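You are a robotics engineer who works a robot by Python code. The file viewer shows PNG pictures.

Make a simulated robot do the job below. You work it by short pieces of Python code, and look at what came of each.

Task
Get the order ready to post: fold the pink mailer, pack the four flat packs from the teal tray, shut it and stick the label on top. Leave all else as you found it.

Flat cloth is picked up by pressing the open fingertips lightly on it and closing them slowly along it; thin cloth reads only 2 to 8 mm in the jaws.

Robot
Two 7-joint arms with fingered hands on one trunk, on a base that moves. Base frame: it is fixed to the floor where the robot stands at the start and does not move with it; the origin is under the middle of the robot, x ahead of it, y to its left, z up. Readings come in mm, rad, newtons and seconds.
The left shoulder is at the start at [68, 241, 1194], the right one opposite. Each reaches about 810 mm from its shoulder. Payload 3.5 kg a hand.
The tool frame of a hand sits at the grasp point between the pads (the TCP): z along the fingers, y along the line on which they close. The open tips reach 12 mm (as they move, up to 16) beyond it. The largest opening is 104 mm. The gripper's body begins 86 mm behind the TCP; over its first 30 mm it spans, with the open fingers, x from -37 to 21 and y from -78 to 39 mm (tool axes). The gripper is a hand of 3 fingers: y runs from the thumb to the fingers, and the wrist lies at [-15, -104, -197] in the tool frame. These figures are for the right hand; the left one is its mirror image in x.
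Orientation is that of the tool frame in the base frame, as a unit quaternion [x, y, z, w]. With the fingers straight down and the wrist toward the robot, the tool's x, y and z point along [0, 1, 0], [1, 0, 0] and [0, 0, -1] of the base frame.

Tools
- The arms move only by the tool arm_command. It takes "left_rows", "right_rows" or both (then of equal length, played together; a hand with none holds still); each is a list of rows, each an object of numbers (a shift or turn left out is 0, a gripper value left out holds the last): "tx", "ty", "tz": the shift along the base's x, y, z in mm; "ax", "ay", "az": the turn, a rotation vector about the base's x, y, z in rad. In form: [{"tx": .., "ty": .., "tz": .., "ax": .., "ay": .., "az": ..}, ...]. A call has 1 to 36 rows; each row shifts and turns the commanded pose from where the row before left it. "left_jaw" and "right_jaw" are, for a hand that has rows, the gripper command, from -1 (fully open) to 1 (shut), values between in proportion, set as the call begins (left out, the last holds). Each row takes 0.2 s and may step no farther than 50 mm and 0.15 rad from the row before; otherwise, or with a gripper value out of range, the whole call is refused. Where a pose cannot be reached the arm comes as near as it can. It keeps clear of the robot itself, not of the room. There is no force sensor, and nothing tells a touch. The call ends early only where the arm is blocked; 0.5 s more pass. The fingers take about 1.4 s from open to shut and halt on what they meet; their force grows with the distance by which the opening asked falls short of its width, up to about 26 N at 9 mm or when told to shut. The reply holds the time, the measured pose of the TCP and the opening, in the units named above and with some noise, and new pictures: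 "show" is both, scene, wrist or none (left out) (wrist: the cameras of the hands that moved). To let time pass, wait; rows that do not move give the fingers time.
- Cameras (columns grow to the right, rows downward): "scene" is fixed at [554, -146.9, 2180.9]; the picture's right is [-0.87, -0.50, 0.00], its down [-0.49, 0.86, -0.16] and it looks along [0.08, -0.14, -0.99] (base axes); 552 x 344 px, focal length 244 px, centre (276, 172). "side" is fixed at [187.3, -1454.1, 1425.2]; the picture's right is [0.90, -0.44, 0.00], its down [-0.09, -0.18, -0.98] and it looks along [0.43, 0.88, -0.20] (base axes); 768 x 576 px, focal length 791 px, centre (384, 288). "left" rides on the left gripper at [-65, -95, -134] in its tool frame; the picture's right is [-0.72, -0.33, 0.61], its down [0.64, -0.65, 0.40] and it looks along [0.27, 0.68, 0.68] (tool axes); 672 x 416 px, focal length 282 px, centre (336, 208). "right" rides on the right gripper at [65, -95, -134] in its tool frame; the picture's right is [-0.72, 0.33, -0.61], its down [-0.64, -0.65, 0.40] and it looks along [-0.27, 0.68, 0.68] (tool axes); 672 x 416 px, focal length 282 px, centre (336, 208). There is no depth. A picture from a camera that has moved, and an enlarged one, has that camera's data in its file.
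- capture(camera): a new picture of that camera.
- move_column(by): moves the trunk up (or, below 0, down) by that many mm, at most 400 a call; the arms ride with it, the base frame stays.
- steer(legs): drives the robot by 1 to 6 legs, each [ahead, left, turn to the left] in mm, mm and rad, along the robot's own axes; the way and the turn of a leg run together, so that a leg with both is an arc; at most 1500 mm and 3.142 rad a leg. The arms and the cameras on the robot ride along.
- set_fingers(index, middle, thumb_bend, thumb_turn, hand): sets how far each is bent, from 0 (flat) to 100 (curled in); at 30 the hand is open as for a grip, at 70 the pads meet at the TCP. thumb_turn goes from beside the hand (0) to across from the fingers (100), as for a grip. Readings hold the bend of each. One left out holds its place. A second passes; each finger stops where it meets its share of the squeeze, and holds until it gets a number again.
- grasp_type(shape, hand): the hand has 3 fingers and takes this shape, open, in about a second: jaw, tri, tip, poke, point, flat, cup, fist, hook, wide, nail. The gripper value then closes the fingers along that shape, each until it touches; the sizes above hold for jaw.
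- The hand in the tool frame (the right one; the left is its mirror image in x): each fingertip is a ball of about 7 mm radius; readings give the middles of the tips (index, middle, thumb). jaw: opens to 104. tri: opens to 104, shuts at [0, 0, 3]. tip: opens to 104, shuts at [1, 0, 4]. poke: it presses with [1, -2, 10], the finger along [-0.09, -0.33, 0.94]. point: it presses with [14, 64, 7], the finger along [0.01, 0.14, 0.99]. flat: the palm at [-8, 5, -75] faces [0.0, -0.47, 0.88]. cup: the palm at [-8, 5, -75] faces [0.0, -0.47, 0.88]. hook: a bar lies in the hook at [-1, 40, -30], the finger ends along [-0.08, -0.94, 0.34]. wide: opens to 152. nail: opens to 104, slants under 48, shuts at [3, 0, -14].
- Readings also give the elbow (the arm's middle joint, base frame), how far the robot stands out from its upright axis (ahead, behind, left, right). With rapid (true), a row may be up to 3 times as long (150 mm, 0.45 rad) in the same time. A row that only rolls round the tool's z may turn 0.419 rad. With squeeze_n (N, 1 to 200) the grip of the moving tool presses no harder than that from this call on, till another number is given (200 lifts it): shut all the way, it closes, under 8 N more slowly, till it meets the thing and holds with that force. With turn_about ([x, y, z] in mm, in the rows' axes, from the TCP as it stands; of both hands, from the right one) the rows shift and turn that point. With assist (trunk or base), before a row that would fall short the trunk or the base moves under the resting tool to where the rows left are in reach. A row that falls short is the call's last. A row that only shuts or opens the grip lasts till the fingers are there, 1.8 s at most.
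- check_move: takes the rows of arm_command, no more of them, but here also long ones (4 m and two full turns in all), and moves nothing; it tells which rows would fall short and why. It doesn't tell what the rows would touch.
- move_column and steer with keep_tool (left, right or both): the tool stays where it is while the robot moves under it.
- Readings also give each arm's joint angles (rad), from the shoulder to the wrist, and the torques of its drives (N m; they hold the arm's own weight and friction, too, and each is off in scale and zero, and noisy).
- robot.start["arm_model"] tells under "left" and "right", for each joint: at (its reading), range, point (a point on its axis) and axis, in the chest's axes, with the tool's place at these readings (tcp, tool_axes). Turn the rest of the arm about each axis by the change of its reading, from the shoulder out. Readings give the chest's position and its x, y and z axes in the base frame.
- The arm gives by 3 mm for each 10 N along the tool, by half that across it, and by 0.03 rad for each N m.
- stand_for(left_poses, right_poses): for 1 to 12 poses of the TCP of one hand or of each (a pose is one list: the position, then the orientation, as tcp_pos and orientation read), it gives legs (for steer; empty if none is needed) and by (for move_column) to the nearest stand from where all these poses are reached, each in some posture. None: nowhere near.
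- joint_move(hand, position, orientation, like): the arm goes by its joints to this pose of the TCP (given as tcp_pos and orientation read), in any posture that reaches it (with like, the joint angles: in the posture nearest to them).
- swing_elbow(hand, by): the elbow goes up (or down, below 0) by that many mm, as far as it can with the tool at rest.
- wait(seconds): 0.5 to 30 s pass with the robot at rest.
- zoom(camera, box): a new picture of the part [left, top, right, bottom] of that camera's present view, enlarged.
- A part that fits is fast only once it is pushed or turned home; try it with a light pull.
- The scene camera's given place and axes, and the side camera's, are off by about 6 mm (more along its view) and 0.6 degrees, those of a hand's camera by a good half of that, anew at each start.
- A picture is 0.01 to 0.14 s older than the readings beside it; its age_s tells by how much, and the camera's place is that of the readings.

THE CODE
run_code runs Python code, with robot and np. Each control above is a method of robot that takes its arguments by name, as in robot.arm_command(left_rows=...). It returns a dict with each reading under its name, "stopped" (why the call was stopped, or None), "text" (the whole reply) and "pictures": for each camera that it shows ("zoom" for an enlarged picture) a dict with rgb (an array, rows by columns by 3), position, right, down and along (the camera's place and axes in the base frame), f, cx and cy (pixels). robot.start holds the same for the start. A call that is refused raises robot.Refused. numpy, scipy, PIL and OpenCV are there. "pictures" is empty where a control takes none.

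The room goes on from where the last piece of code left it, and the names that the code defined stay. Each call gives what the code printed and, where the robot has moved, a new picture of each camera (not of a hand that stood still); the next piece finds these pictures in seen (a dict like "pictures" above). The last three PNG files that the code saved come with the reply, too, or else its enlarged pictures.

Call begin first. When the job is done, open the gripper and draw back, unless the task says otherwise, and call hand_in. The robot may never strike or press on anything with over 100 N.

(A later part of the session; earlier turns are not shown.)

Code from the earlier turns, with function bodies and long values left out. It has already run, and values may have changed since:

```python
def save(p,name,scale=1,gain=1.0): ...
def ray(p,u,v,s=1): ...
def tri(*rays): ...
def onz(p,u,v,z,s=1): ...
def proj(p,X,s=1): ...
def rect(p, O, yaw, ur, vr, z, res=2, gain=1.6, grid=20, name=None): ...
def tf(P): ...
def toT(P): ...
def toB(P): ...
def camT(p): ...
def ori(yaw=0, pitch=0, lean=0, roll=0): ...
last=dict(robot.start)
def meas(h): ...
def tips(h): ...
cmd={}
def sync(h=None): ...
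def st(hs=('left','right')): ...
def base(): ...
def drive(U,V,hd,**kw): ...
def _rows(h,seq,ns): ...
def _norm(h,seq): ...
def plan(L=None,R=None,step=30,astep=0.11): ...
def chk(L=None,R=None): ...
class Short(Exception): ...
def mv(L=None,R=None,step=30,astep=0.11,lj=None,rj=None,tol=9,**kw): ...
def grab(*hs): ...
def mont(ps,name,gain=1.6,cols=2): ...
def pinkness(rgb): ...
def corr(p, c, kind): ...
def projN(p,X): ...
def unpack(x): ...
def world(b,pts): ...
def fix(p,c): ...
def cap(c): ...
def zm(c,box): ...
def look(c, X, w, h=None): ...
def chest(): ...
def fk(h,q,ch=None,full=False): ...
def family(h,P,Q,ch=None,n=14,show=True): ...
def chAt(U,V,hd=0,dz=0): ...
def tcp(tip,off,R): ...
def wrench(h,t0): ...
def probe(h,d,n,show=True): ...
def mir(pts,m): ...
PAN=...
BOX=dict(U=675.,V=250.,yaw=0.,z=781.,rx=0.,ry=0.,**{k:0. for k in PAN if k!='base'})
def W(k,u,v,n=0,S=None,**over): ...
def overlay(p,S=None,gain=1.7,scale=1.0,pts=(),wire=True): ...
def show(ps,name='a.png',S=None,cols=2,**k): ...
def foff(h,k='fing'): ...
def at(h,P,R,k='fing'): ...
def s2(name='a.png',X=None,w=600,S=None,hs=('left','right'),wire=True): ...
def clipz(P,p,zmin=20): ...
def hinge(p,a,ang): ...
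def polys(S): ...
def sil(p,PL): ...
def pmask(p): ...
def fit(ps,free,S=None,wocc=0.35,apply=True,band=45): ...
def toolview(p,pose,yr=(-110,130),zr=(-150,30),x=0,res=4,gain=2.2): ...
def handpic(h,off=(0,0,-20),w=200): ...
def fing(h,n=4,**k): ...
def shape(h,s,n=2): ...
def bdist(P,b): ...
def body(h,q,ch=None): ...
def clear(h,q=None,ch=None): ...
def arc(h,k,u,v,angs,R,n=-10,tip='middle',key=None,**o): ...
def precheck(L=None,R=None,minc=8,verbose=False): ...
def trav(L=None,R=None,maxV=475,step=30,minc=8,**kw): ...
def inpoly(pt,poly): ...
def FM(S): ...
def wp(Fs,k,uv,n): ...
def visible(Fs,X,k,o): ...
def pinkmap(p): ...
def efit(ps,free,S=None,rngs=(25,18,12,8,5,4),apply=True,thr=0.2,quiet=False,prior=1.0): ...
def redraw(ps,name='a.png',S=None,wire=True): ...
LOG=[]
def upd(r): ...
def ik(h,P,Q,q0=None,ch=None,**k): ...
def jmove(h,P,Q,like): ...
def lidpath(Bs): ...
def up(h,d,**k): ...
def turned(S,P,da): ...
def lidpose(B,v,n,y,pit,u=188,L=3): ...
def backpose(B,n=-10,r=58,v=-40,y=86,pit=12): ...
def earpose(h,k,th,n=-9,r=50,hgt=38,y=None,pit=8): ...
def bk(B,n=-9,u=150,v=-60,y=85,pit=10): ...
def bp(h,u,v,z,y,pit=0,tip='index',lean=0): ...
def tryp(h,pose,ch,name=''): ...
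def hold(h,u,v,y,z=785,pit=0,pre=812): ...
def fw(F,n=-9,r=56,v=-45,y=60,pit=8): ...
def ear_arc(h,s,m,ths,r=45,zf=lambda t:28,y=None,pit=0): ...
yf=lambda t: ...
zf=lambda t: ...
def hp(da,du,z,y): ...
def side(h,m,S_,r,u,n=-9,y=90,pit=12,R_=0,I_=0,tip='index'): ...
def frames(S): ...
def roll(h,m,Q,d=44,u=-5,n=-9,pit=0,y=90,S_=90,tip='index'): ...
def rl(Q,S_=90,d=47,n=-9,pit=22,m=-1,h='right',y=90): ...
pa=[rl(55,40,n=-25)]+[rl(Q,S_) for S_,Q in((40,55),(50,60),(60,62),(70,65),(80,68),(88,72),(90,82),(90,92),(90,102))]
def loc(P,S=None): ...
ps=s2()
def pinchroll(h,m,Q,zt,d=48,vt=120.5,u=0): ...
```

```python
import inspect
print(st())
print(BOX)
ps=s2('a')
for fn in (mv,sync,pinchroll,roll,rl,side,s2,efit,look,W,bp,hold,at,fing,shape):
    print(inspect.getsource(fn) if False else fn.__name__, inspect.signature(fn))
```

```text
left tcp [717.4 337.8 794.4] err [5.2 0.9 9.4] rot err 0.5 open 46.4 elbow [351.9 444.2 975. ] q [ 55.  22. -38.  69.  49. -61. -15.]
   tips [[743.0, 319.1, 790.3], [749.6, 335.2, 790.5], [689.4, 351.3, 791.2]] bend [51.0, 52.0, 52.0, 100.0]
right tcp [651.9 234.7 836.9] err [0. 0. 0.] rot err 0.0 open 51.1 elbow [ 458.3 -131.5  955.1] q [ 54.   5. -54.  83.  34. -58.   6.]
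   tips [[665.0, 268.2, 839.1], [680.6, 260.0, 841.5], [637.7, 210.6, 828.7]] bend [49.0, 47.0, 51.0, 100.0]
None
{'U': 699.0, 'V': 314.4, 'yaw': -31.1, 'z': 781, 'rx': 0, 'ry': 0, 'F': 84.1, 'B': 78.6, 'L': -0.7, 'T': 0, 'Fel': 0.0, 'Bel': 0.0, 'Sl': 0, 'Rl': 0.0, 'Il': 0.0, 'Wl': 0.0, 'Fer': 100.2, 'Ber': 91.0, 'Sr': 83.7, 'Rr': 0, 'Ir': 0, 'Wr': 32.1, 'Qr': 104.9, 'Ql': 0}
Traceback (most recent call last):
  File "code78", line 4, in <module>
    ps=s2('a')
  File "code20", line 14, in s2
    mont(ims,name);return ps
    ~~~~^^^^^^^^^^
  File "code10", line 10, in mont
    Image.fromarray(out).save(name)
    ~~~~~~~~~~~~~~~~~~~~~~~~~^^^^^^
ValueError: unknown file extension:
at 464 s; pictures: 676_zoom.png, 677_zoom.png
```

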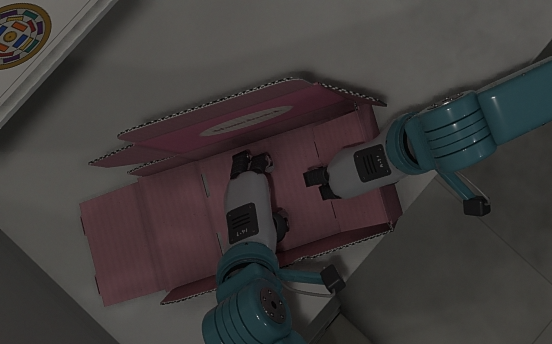

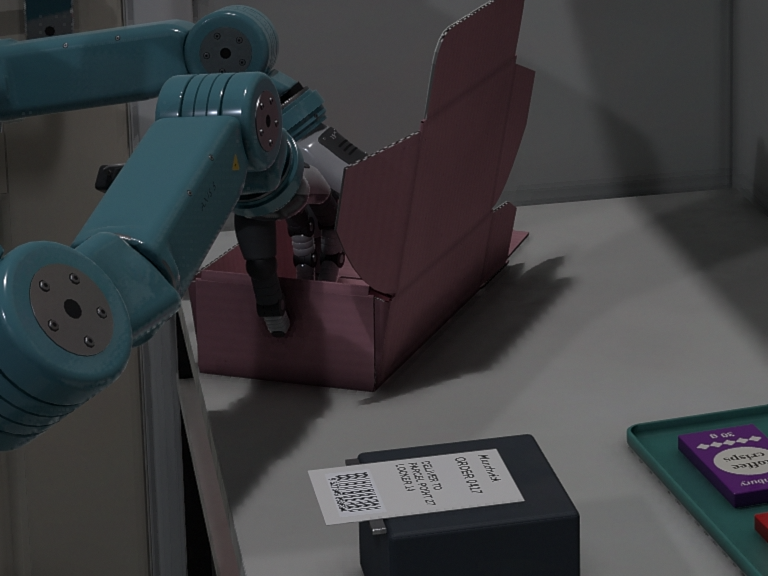

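```python
ps=s2('a.png')
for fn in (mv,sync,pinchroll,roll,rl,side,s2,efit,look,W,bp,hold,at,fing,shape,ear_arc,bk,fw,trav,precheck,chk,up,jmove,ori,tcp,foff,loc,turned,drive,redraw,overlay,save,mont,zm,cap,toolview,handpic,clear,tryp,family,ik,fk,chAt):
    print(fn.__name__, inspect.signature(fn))
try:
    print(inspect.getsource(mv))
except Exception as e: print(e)
p=look('left',W('base',0,-100,30),220); 
print(type(p))
```

```text
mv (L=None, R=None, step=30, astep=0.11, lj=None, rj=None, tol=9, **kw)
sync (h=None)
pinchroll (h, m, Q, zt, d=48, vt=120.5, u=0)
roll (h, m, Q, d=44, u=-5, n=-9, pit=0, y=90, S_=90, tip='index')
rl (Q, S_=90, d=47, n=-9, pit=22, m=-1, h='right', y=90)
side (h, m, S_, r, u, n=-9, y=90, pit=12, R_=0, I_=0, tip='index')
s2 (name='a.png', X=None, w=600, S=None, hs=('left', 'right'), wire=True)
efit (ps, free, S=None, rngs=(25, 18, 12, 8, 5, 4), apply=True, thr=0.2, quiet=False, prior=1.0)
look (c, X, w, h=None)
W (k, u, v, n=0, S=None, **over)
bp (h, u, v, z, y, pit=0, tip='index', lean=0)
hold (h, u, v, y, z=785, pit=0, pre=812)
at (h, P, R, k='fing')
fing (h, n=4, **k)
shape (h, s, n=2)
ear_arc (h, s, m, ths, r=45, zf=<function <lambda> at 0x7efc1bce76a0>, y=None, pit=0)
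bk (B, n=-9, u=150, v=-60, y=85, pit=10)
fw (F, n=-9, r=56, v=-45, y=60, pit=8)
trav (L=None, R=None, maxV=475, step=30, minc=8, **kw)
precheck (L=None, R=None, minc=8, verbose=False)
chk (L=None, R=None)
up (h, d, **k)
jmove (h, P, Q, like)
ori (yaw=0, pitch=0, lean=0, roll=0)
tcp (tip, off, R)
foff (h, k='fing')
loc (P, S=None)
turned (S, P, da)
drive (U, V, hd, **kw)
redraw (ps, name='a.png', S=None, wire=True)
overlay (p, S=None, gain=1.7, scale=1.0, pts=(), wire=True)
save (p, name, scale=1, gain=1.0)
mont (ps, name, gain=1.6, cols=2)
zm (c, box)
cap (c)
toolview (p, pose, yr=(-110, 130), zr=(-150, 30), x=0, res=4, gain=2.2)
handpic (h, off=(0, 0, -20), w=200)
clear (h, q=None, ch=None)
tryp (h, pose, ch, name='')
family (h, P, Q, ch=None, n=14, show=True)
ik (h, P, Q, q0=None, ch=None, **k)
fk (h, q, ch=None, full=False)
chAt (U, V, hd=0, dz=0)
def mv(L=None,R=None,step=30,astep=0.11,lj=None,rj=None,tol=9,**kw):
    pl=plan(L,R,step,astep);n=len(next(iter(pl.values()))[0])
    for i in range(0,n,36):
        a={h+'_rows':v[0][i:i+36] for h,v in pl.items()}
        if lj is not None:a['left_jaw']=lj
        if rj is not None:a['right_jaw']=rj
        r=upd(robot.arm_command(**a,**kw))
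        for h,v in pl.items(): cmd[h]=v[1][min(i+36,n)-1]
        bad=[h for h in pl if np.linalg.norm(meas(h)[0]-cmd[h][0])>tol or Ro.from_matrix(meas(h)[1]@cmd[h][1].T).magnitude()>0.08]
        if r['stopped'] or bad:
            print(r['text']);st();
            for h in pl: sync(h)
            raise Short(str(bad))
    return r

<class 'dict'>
at 464 s; pictures: a.png
```

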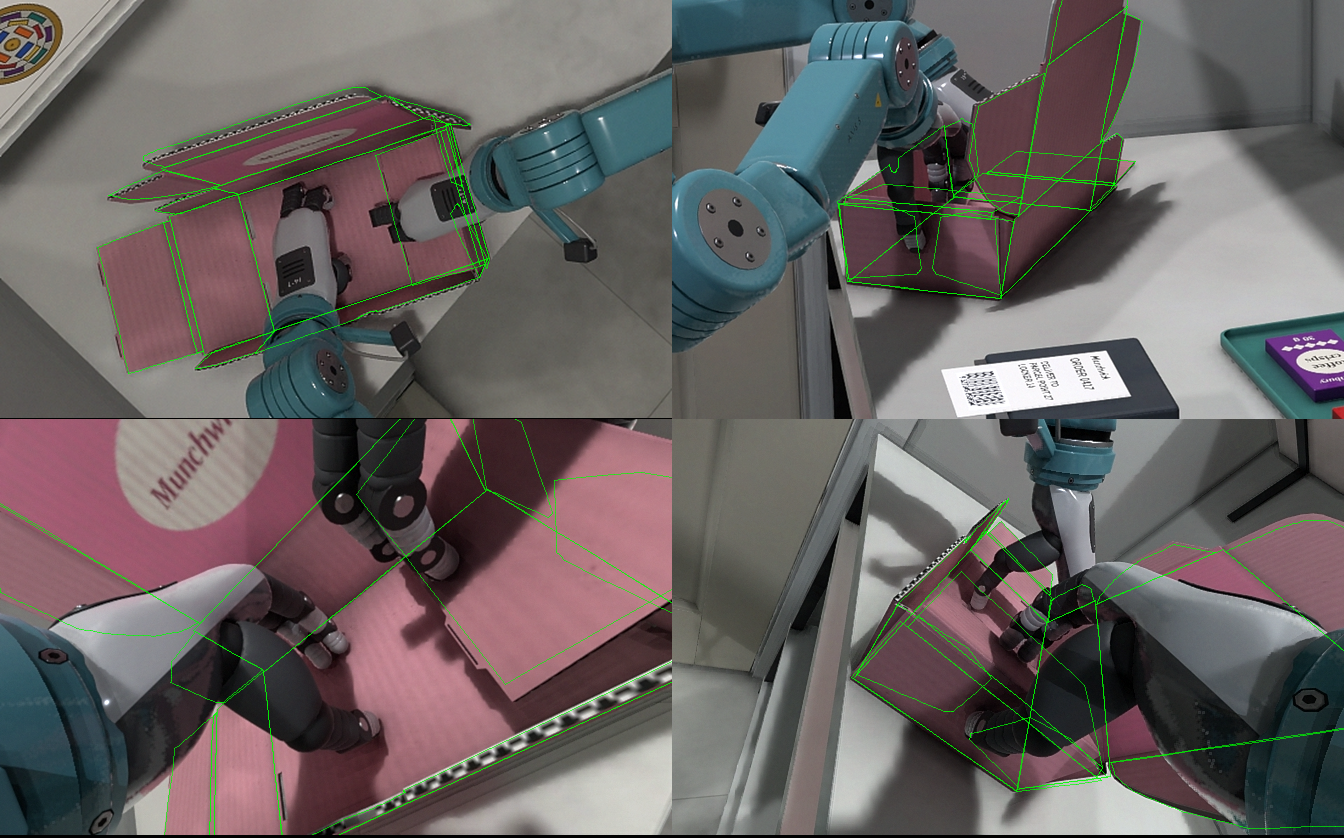

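```python
S=efit(ps,['Sr','Qr','B','F','U','V','yaw'],thr=0.25,apply=False)
print(S)
p1=look('left',W('base',0,-80,45),230)
p2=look('side',W('base',0,-112,45),200)
p3=look('right',W('base',-40,-100,45),200)
p4=look('scene',W('base',0,-90,60),240)
mont([p1,p2,p3,p4],'b.png',gain=2.0)
print([ (k,np.round(loc(t),1)) for k,t in zip('imt',tips('right'))])
```

```text
efit Sr=90.3 Qr=102.2 B=80.2 F=84.4 U=698.8 V=314.7 yaw=-31.3 inl 480 / 716
{'Sr': 90.3, 'Qr': 102.2, 'B': 80.2, 'F': 84.4, 'U': 698.8, 'V': 314.7, 'yaw': -31.3}
[('i', array([[ -5.2, -57.1,  58.1]])), ('m', array([[ 12.4, -56. ,  60.5]])), ('t', array([[   1.2, -120.5,   47.7]]))]
at 464 s; pictures: b.png
```

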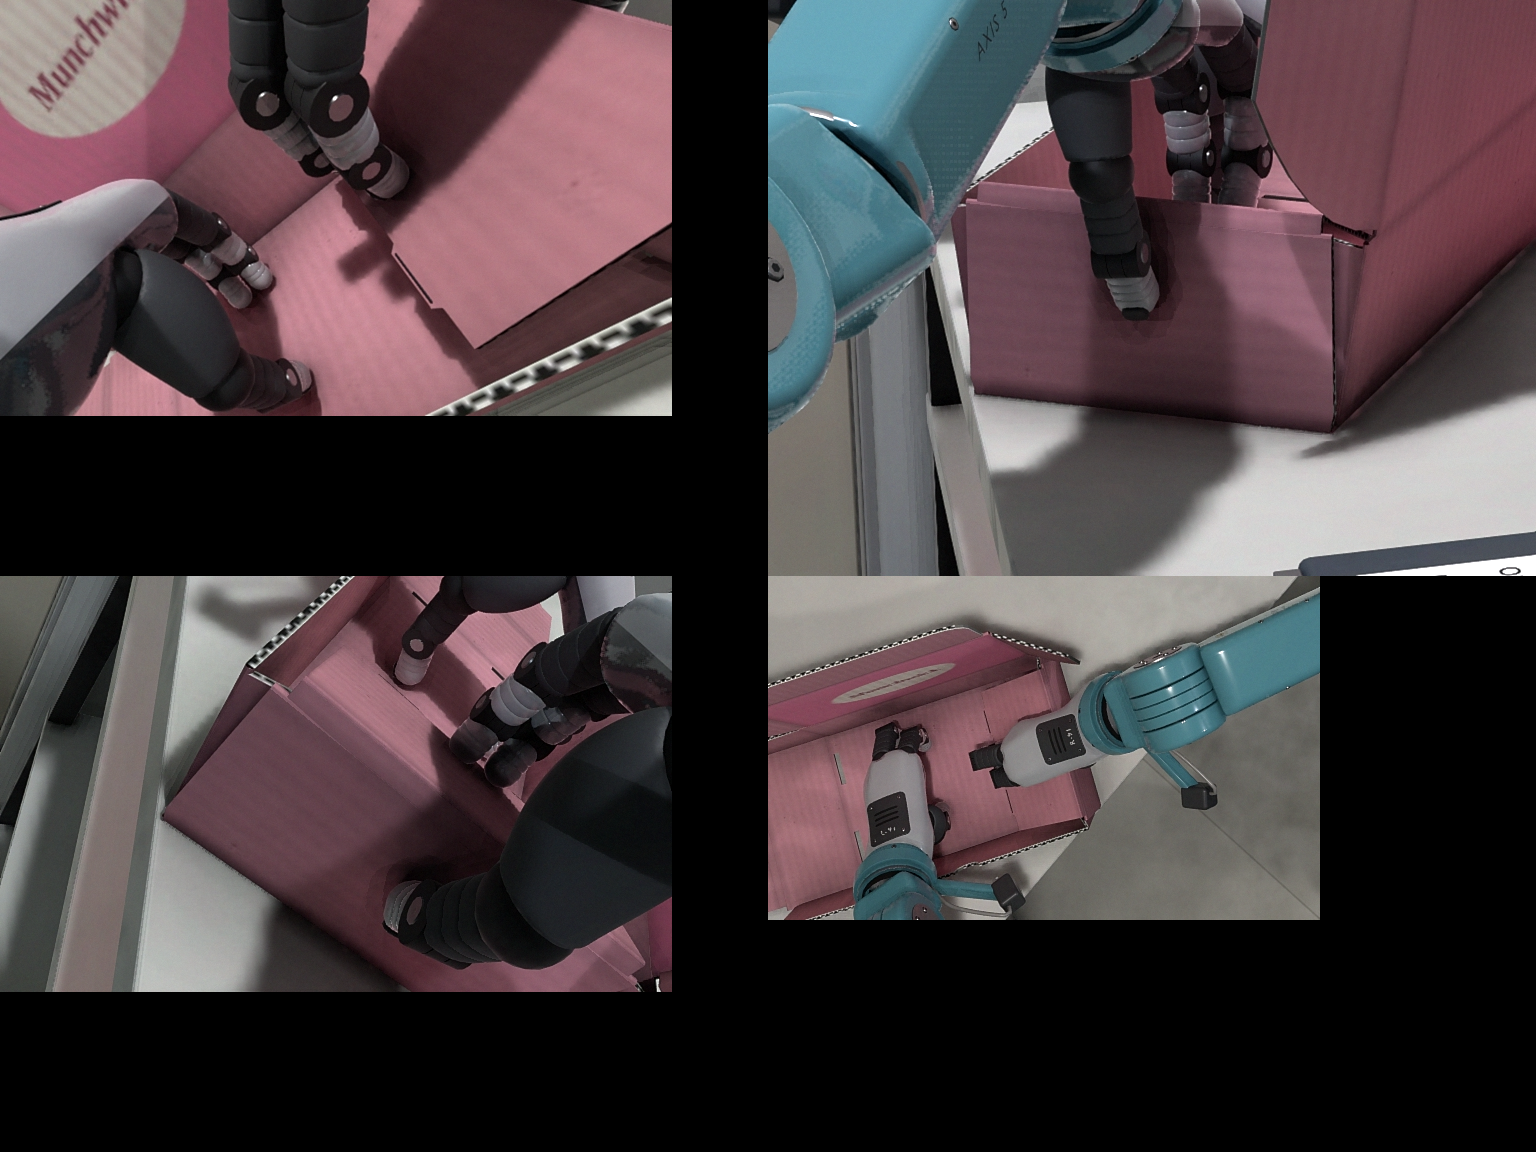

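```python
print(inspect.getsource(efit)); print(PAN['Rr'],PAN['Ir'],PAN['Sr'],PAN['Fer'],PAN['Ber'],sep='\n')
S0=dict(BOX,Sr=90,Qr=0,Rr=20,Ir=98,B=80.2,F=84.4,U=698.8,V=314.7,yaw=-31.3)
pp=[p1,p2,p3,p4]
o=efit(pp,['Rr','Ir','Sr'],S=dict(S0),thr=0.2,apply=False,rngs=(12,8,5,4))
S1=dict(S0,**o)
mont([overlay(p,S1,gain=2.0) for p in pp],'b.png')
```

```text
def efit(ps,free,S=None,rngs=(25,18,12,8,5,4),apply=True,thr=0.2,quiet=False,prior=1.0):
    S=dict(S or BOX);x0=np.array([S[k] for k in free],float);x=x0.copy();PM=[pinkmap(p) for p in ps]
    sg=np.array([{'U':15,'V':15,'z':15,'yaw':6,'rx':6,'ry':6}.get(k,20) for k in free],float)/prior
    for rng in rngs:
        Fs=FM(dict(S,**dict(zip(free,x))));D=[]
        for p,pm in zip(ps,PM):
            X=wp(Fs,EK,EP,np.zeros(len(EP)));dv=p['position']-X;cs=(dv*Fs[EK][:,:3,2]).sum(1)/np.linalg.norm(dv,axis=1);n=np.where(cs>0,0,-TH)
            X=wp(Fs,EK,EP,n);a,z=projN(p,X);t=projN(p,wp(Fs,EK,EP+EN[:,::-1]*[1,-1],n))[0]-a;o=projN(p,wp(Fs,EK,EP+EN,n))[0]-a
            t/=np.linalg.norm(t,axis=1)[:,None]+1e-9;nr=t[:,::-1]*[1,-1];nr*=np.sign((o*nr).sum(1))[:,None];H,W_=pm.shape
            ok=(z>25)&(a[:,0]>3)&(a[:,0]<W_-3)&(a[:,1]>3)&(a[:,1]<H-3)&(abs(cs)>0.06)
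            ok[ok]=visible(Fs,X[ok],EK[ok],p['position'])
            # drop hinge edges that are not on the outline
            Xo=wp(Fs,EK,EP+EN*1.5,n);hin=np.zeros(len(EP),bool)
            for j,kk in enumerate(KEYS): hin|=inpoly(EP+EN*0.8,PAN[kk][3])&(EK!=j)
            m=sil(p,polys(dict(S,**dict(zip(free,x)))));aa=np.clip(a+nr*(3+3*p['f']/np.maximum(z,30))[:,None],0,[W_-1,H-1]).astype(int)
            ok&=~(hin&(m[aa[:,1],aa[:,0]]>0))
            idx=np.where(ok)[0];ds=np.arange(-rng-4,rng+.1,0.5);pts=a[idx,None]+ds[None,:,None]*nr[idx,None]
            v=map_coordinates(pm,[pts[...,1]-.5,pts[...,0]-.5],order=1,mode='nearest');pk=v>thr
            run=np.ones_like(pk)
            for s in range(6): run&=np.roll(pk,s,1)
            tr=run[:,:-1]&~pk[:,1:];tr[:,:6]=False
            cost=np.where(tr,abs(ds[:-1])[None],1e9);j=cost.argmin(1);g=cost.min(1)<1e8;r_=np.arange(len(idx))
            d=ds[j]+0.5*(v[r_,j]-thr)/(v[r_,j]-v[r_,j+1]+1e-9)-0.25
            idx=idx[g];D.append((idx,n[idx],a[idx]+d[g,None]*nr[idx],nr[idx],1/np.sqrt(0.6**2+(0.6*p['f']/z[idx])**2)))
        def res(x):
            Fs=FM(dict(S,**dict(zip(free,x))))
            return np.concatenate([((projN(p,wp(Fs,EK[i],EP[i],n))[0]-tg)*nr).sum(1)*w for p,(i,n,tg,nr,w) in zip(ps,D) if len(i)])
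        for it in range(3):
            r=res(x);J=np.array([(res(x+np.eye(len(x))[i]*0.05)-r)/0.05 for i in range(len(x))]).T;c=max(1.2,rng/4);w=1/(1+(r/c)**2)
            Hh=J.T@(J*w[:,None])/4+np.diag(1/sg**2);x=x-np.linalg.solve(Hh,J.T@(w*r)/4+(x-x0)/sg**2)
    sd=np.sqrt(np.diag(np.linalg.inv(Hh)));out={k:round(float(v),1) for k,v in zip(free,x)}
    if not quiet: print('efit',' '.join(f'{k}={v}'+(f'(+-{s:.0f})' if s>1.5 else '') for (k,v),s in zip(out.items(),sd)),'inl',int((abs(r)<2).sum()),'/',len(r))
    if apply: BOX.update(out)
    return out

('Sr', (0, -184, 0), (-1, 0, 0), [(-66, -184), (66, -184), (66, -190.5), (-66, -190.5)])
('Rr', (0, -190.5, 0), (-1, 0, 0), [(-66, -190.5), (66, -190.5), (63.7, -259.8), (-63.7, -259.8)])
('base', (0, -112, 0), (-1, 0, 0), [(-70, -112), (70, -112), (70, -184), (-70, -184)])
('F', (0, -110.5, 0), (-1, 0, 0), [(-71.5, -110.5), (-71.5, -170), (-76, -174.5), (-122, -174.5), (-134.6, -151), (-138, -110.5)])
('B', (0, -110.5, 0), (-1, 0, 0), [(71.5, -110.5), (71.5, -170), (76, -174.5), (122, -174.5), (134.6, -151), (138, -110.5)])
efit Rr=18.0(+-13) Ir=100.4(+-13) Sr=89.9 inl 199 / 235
at 464 s; pictures: b.png
```

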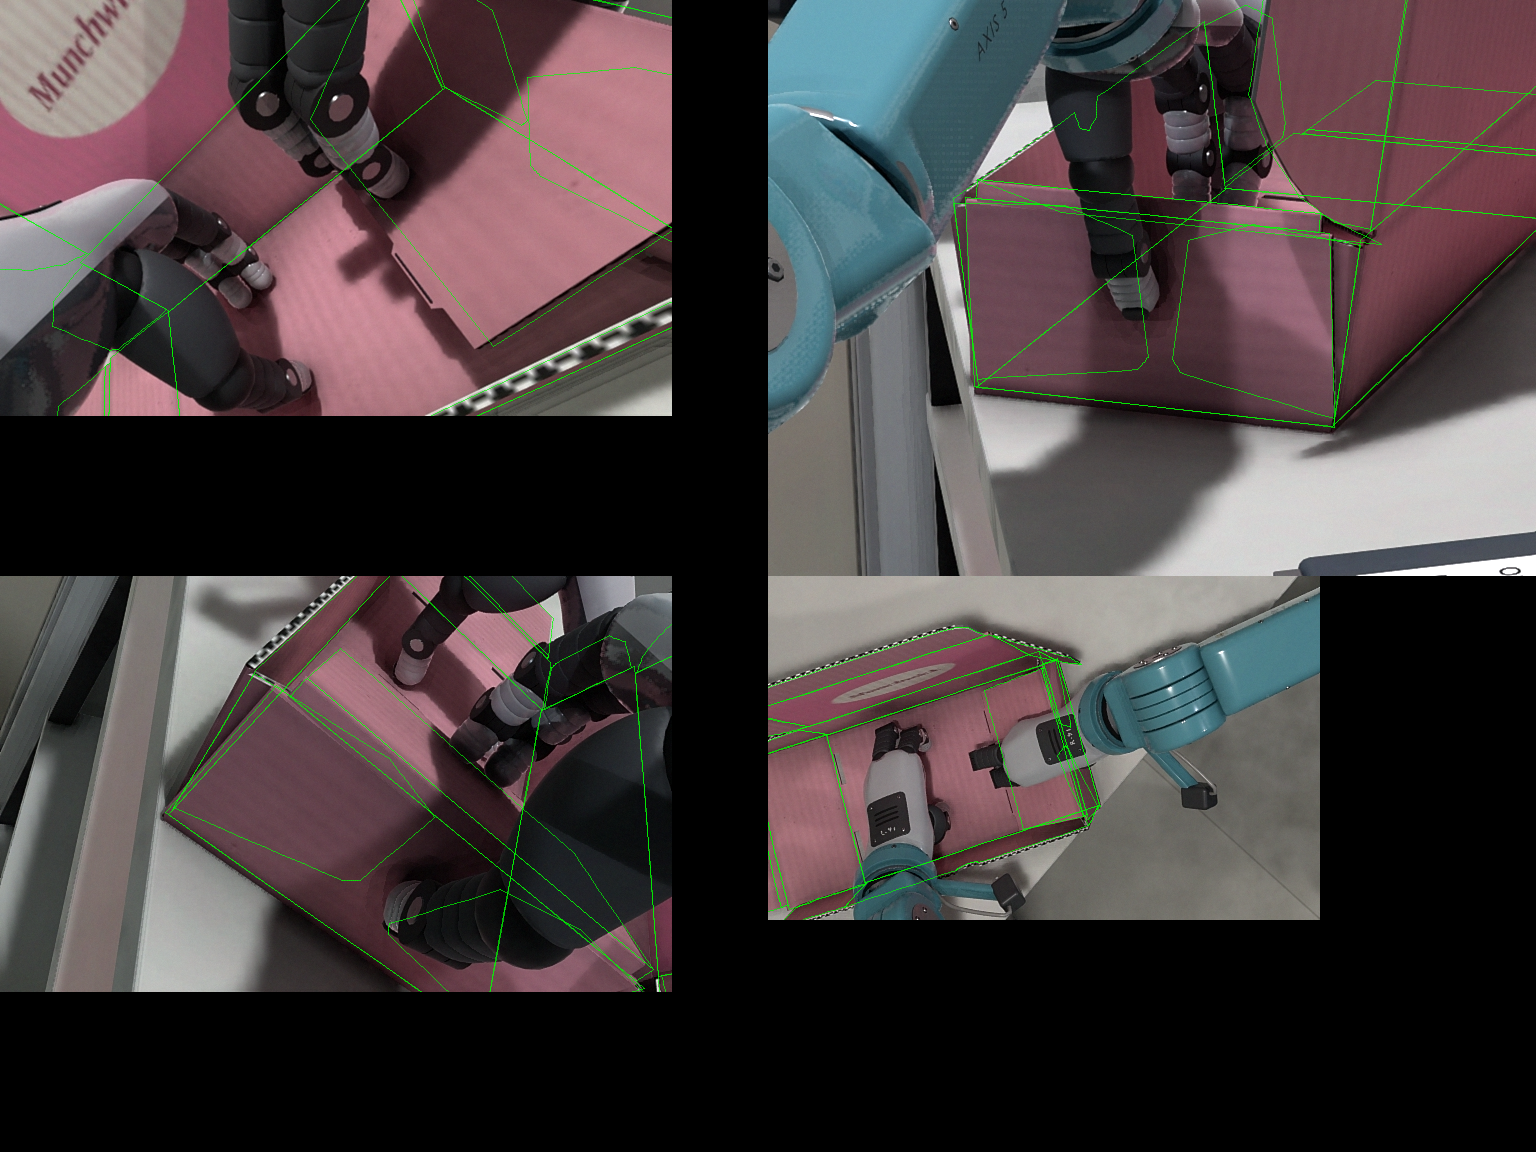

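```python
q1=look('right',W('base',-64,-108,72),50)
q2=look('side',W('base',60,-110,72),60)
q3=look('scene',W('base',0,-110,72),60)
q4=look('left',W('base',-55,-100,62),70)
save(q1,'a.png',1.5,2.2)
mont([q2,q3,q4,look('side',W('base',-60,-110,72),60)],'b.png',gain=2.4)
print(last['right_joint torques'] if 'right_joint torques' in last else [k for k in last])
```

```text
[2.28, 2.41, -1.91, -2.88, 0.16, -3.45, -0.2]
at 464 s; pictures: a.png, b.png
```

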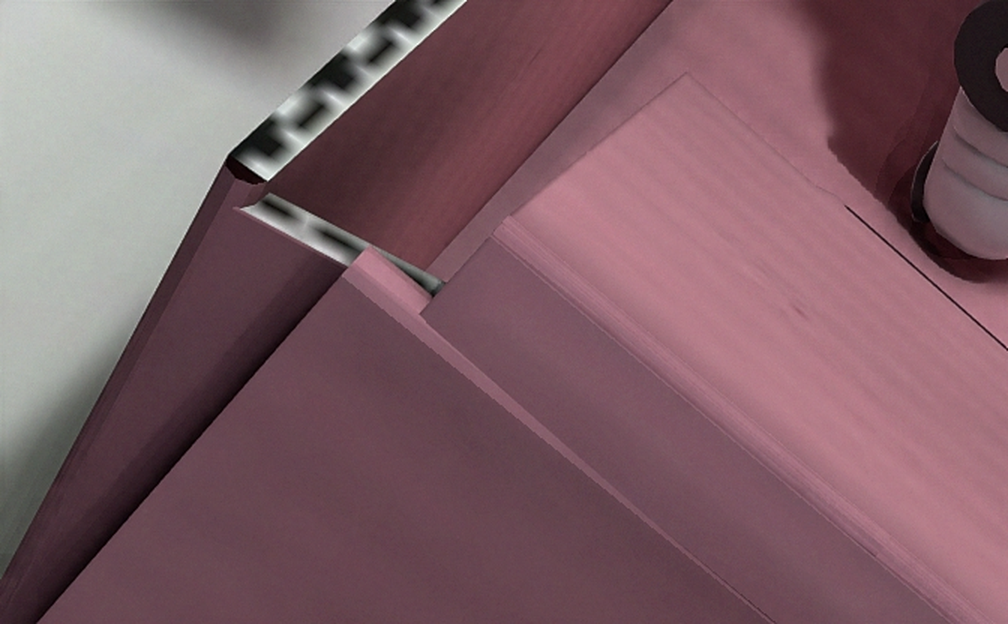

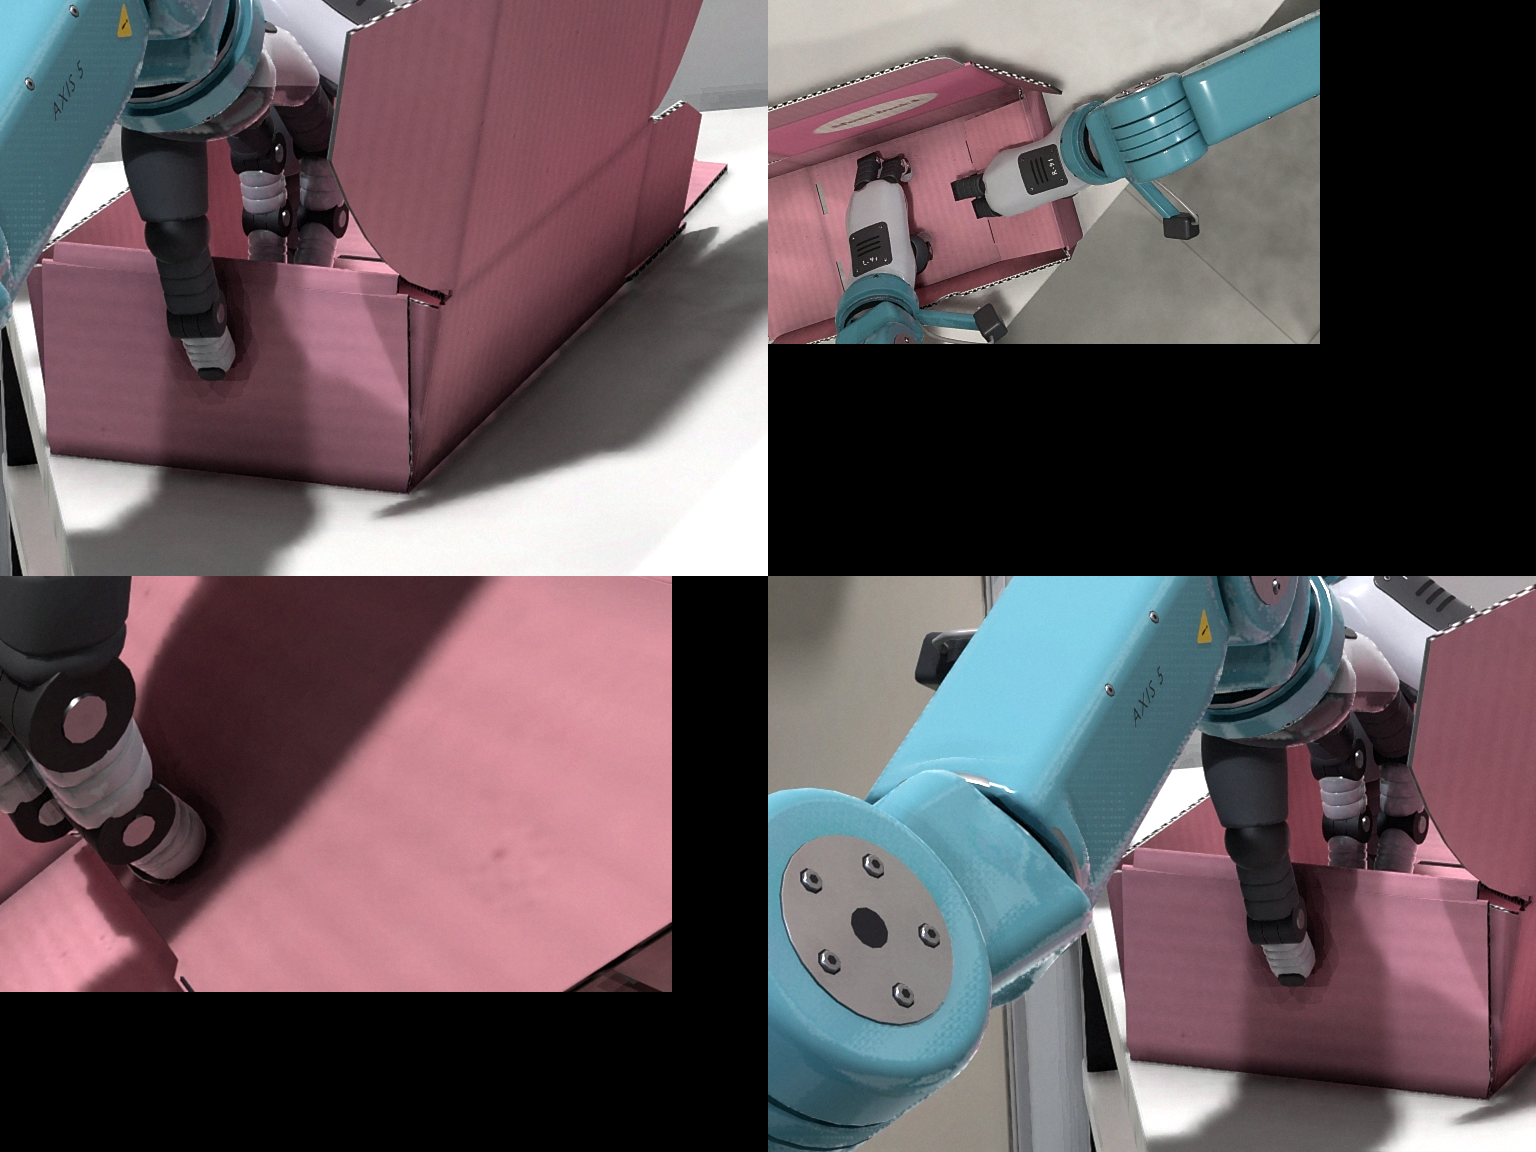

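```python
BOX.update(S1)
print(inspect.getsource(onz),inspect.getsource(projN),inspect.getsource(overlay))
for px in [(255,200),(440,288),(232,158),(350,265),(425,312),(505,222),(688,73)]:
    a=np.array(px)/1.5
    print(px,[ (z,loc(onz(q1,*a,781+z))[0].round(1).tolist()) for z in (69,72,78,46)])
ims=[overlay(q1,dict(BOX,Fer=f),gain=2.2) for f in (100,110,120,130)]
mont(ims,'a.png')
```

```text
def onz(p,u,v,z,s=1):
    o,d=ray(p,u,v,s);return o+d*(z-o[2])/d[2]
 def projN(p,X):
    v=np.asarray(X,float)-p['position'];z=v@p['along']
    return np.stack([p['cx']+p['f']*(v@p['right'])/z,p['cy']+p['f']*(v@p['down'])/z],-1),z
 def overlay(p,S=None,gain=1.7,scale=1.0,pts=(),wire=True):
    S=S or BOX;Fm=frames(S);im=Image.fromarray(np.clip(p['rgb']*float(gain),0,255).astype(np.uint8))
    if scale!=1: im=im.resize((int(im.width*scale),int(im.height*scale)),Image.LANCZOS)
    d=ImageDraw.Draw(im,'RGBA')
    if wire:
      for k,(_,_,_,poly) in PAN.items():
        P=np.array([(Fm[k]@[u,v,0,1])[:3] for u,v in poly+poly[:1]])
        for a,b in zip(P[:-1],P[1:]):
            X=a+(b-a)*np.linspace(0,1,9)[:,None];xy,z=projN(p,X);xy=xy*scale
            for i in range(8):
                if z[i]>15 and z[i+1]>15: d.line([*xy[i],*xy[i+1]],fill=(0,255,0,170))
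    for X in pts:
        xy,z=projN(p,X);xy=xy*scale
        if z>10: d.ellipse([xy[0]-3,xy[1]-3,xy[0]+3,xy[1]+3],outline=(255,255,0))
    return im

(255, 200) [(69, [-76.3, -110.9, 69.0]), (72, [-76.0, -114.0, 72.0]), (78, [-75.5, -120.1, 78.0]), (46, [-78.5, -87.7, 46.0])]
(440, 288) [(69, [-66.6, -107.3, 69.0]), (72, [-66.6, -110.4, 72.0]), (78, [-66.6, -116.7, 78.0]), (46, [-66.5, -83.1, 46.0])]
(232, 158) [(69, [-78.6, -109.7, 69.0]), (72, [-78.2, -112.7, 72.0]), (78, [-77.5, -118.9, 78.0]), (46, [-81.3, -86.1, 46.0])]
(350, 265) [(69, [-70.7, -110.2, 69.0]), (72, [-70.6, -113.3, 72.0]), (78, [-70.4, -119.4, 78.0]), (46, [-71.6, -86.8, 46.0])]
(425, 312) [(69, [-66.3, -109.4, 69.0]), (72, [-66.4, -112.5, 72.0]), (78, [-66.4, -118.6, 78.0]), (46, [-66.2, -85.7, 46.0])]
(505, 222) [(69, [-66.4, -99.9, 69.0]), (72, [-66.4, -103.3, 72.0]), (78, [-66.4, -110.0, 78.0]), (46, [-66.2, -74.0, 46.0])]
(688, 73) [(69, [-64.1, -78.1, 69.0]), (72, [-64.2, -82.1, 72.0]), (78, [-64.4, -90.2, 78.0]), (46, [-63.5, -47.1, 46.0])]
at 464 s; pictures: a.png
```

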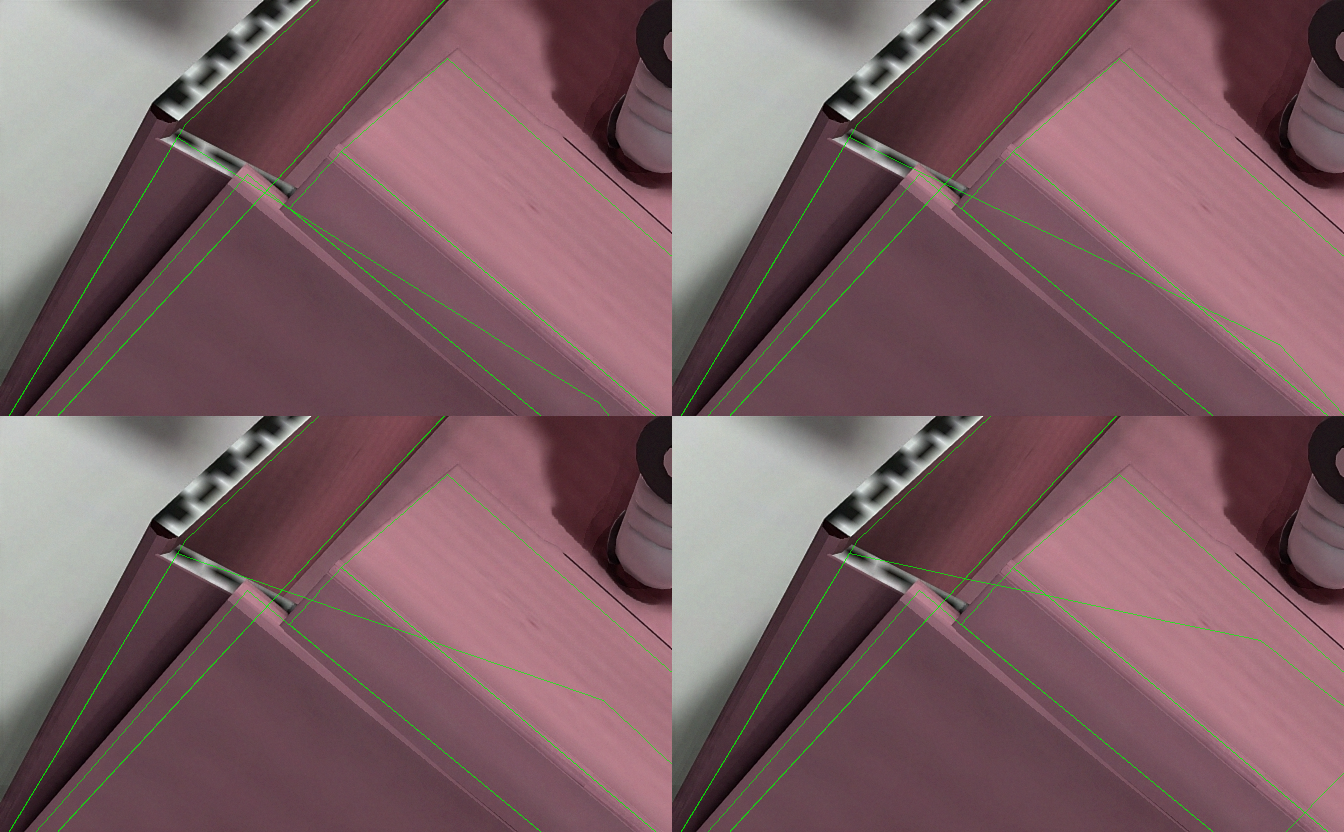

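```python
print([l['err']['right'].round(1) for l in LOG[-4:]])
BOX['Fer']=110
e=LOG[-1]['err']['right']
p,R=cmd['right']
vdir=W('base',0,1,0)-W('base',0,0,0)
cmd['right']=(p-e,R)
mv(R=(p+[0,0,6]+vdir*3,R),rj=1-66/52,step=7,tol=25)
upd(robot.wait(seconds=0.6));st()
print([ (k,np.round(loc(t),1)) for k,t in zip('imt',tips('right'))])
ps=s2('a.png')
q1=look('right',W('base',-64,-108,72),60);save(q1,'b.png',1.5,2.2)
```

```text
[array([ 4. ,  0.9, -2.4]), array([ 1.6, -0.6,  0.1]), array([ 1. , -0.3,  2.7]), array([ 0.9, -0.2,  8.5])]
left tcp [717.8 337.6 794.4] err [5.7 0.8 9.4] rot err 0.5 open 46.7 elbow [351.9 444.2 975. ] q [ 55.  22. -38.  69.  49. -61. -15.]
   tips [[743.4, 319.0, 790.3], [750.1, 335.1, 790.4], [689.8, 351.2, 791.3]] bend [51.0, 52.0, 52.0, 100.0]
right tcp [652.9 235.7 839.2] err [-0.6 -1.6 -3.7] rot err 2.2 open 65.7 elbow [ 463.2 -124.7  962.3] q [ 55.   5. -54.  82.  35. -61.   6.]
   tips [[668.8, 273.9, 842.0], [683.6, 265.6, 841.9], [632.2, 201.3, 829.8]] bend [44.0, 44.0, 46.0, 99.0]
[('i', array([[ -4.4, -50.5,  61. ]])), ('m', array([[ 12.6, -49.9,  60.9]])), ('t', array([[   2. , -131.5,   48.8]]))]
at 465 s; pictures: scene, right, side, a.png, b.png
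```

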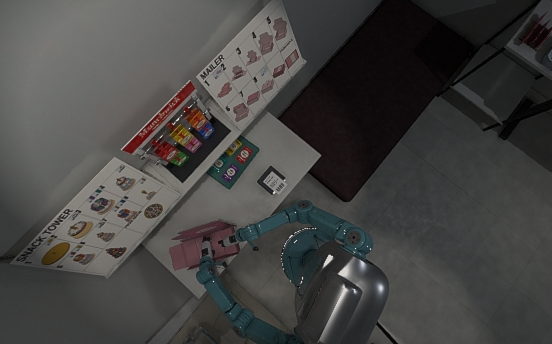

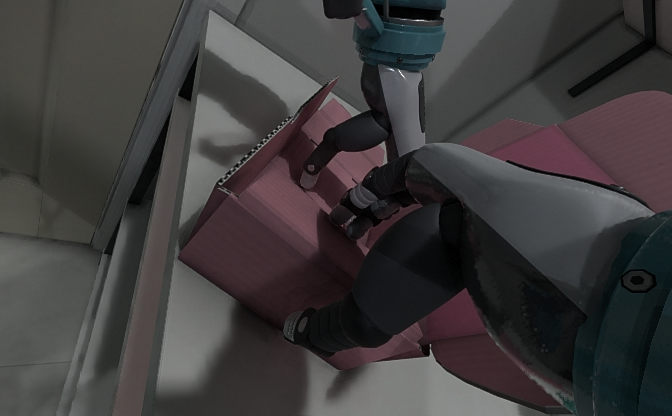

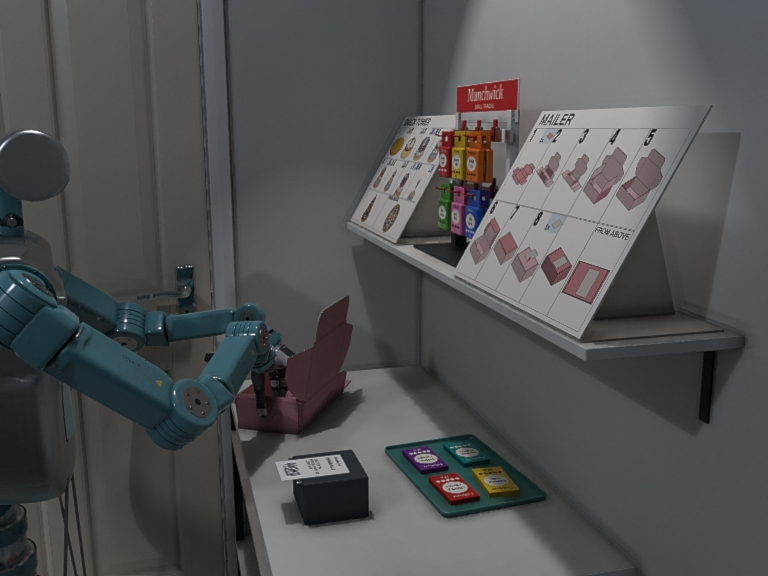

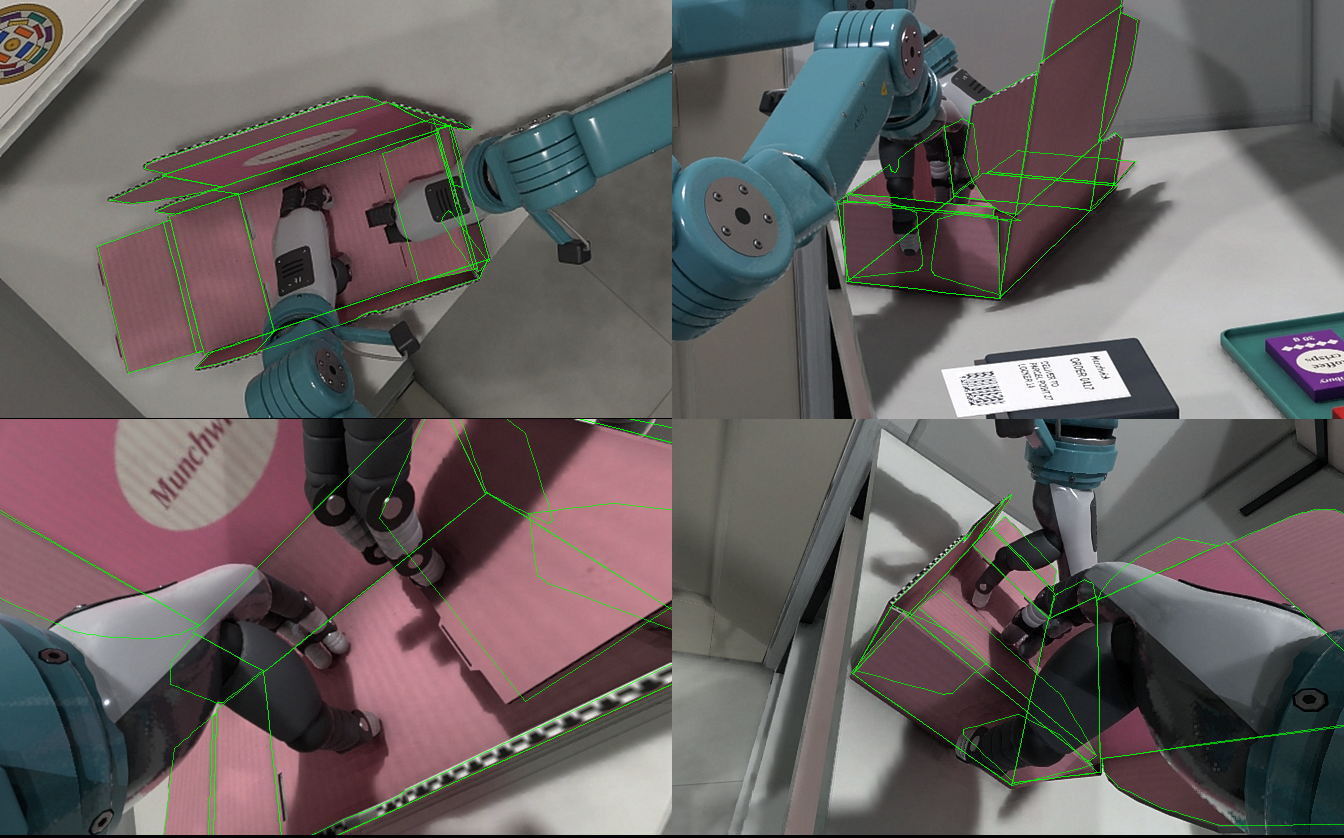

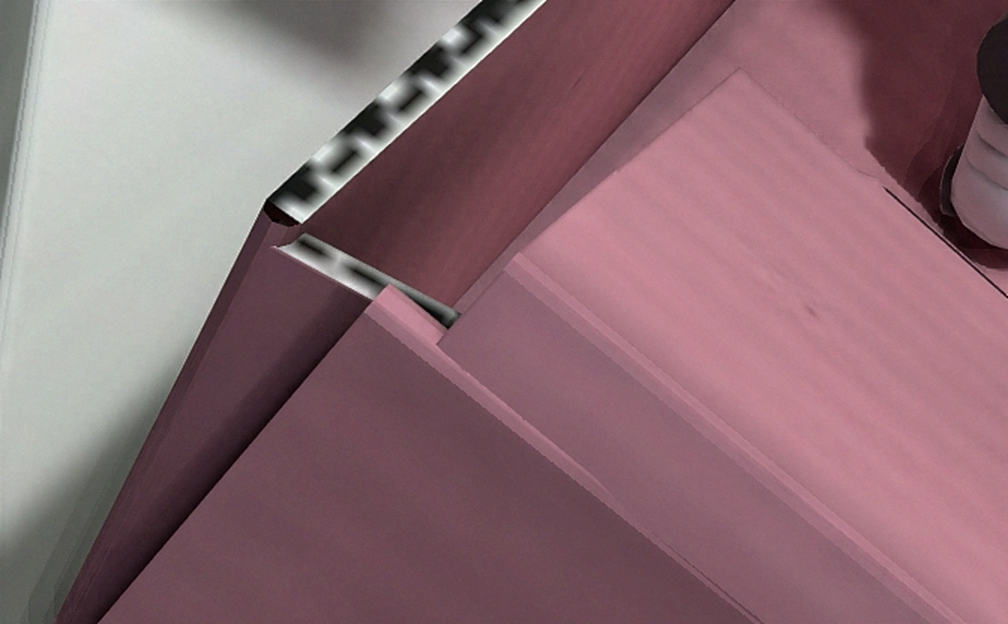

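```python
p,R=cmd['right']
mv(R=(p+[0,0,3]-vdir*9,R),step=4,tol=25)
upd(robot.wait(seconds=0.5));st(['right'])
print([ (k,np.round(loc(t),1)) for k,t in zip('imt',tips('right'))], last['right_joint torques'])
q1=look('right',W('base',-60,-108,72),70)
q2=look('left',W('base',0,-80,45),230)
q3=look('side',W('base',0,-112,45),200)
S0=dict(BOX,Sr=85,Qr=0,Rr=45,Ir=70)
o=efit([q1,q2,q3,cap('right')],['Rr','Ir','Sr'],S=dict(S0),thr=0.2,apply=False,rngs=(12,8,5,4))
S1=dict(S0,**o,);S1['Fer']=100
mont([overlay(p,S1,gain=2.2) for p in (q1,q2,q3)],'b.png')
```

```text
right tcp [647.5 226.8 841. ] err [-1.3 -2.8 -4.9] rot err 2.3 open 64.8 elbow [ 465.  -134.3  959.3] q [ 55.   6. -54.  85.  35. -62.   7.]
   tips [[662.8, 263.9, 842.3], [677.9, 255.7, 843.1], [626.8, 192.3, 831.7]] bend [45.0, 45.0, 46.0, 99.0]
[('i', array([[ -4.4, -62.1,  61.3]])), ('m', array([[ 12.8, -61.2,  62.1]])), ('t', array([[   2.1, -142. ,   50.7]]))] [11.05, -3.12, 3.32, 4.02, 0.12, 0.23, 0.08]
efit Rr=44.5(+-10) Ir=75.2(+-10) Sr=87.8 inl 206 / 251
at 467 s; pictures: scene, right, side, b.png
```

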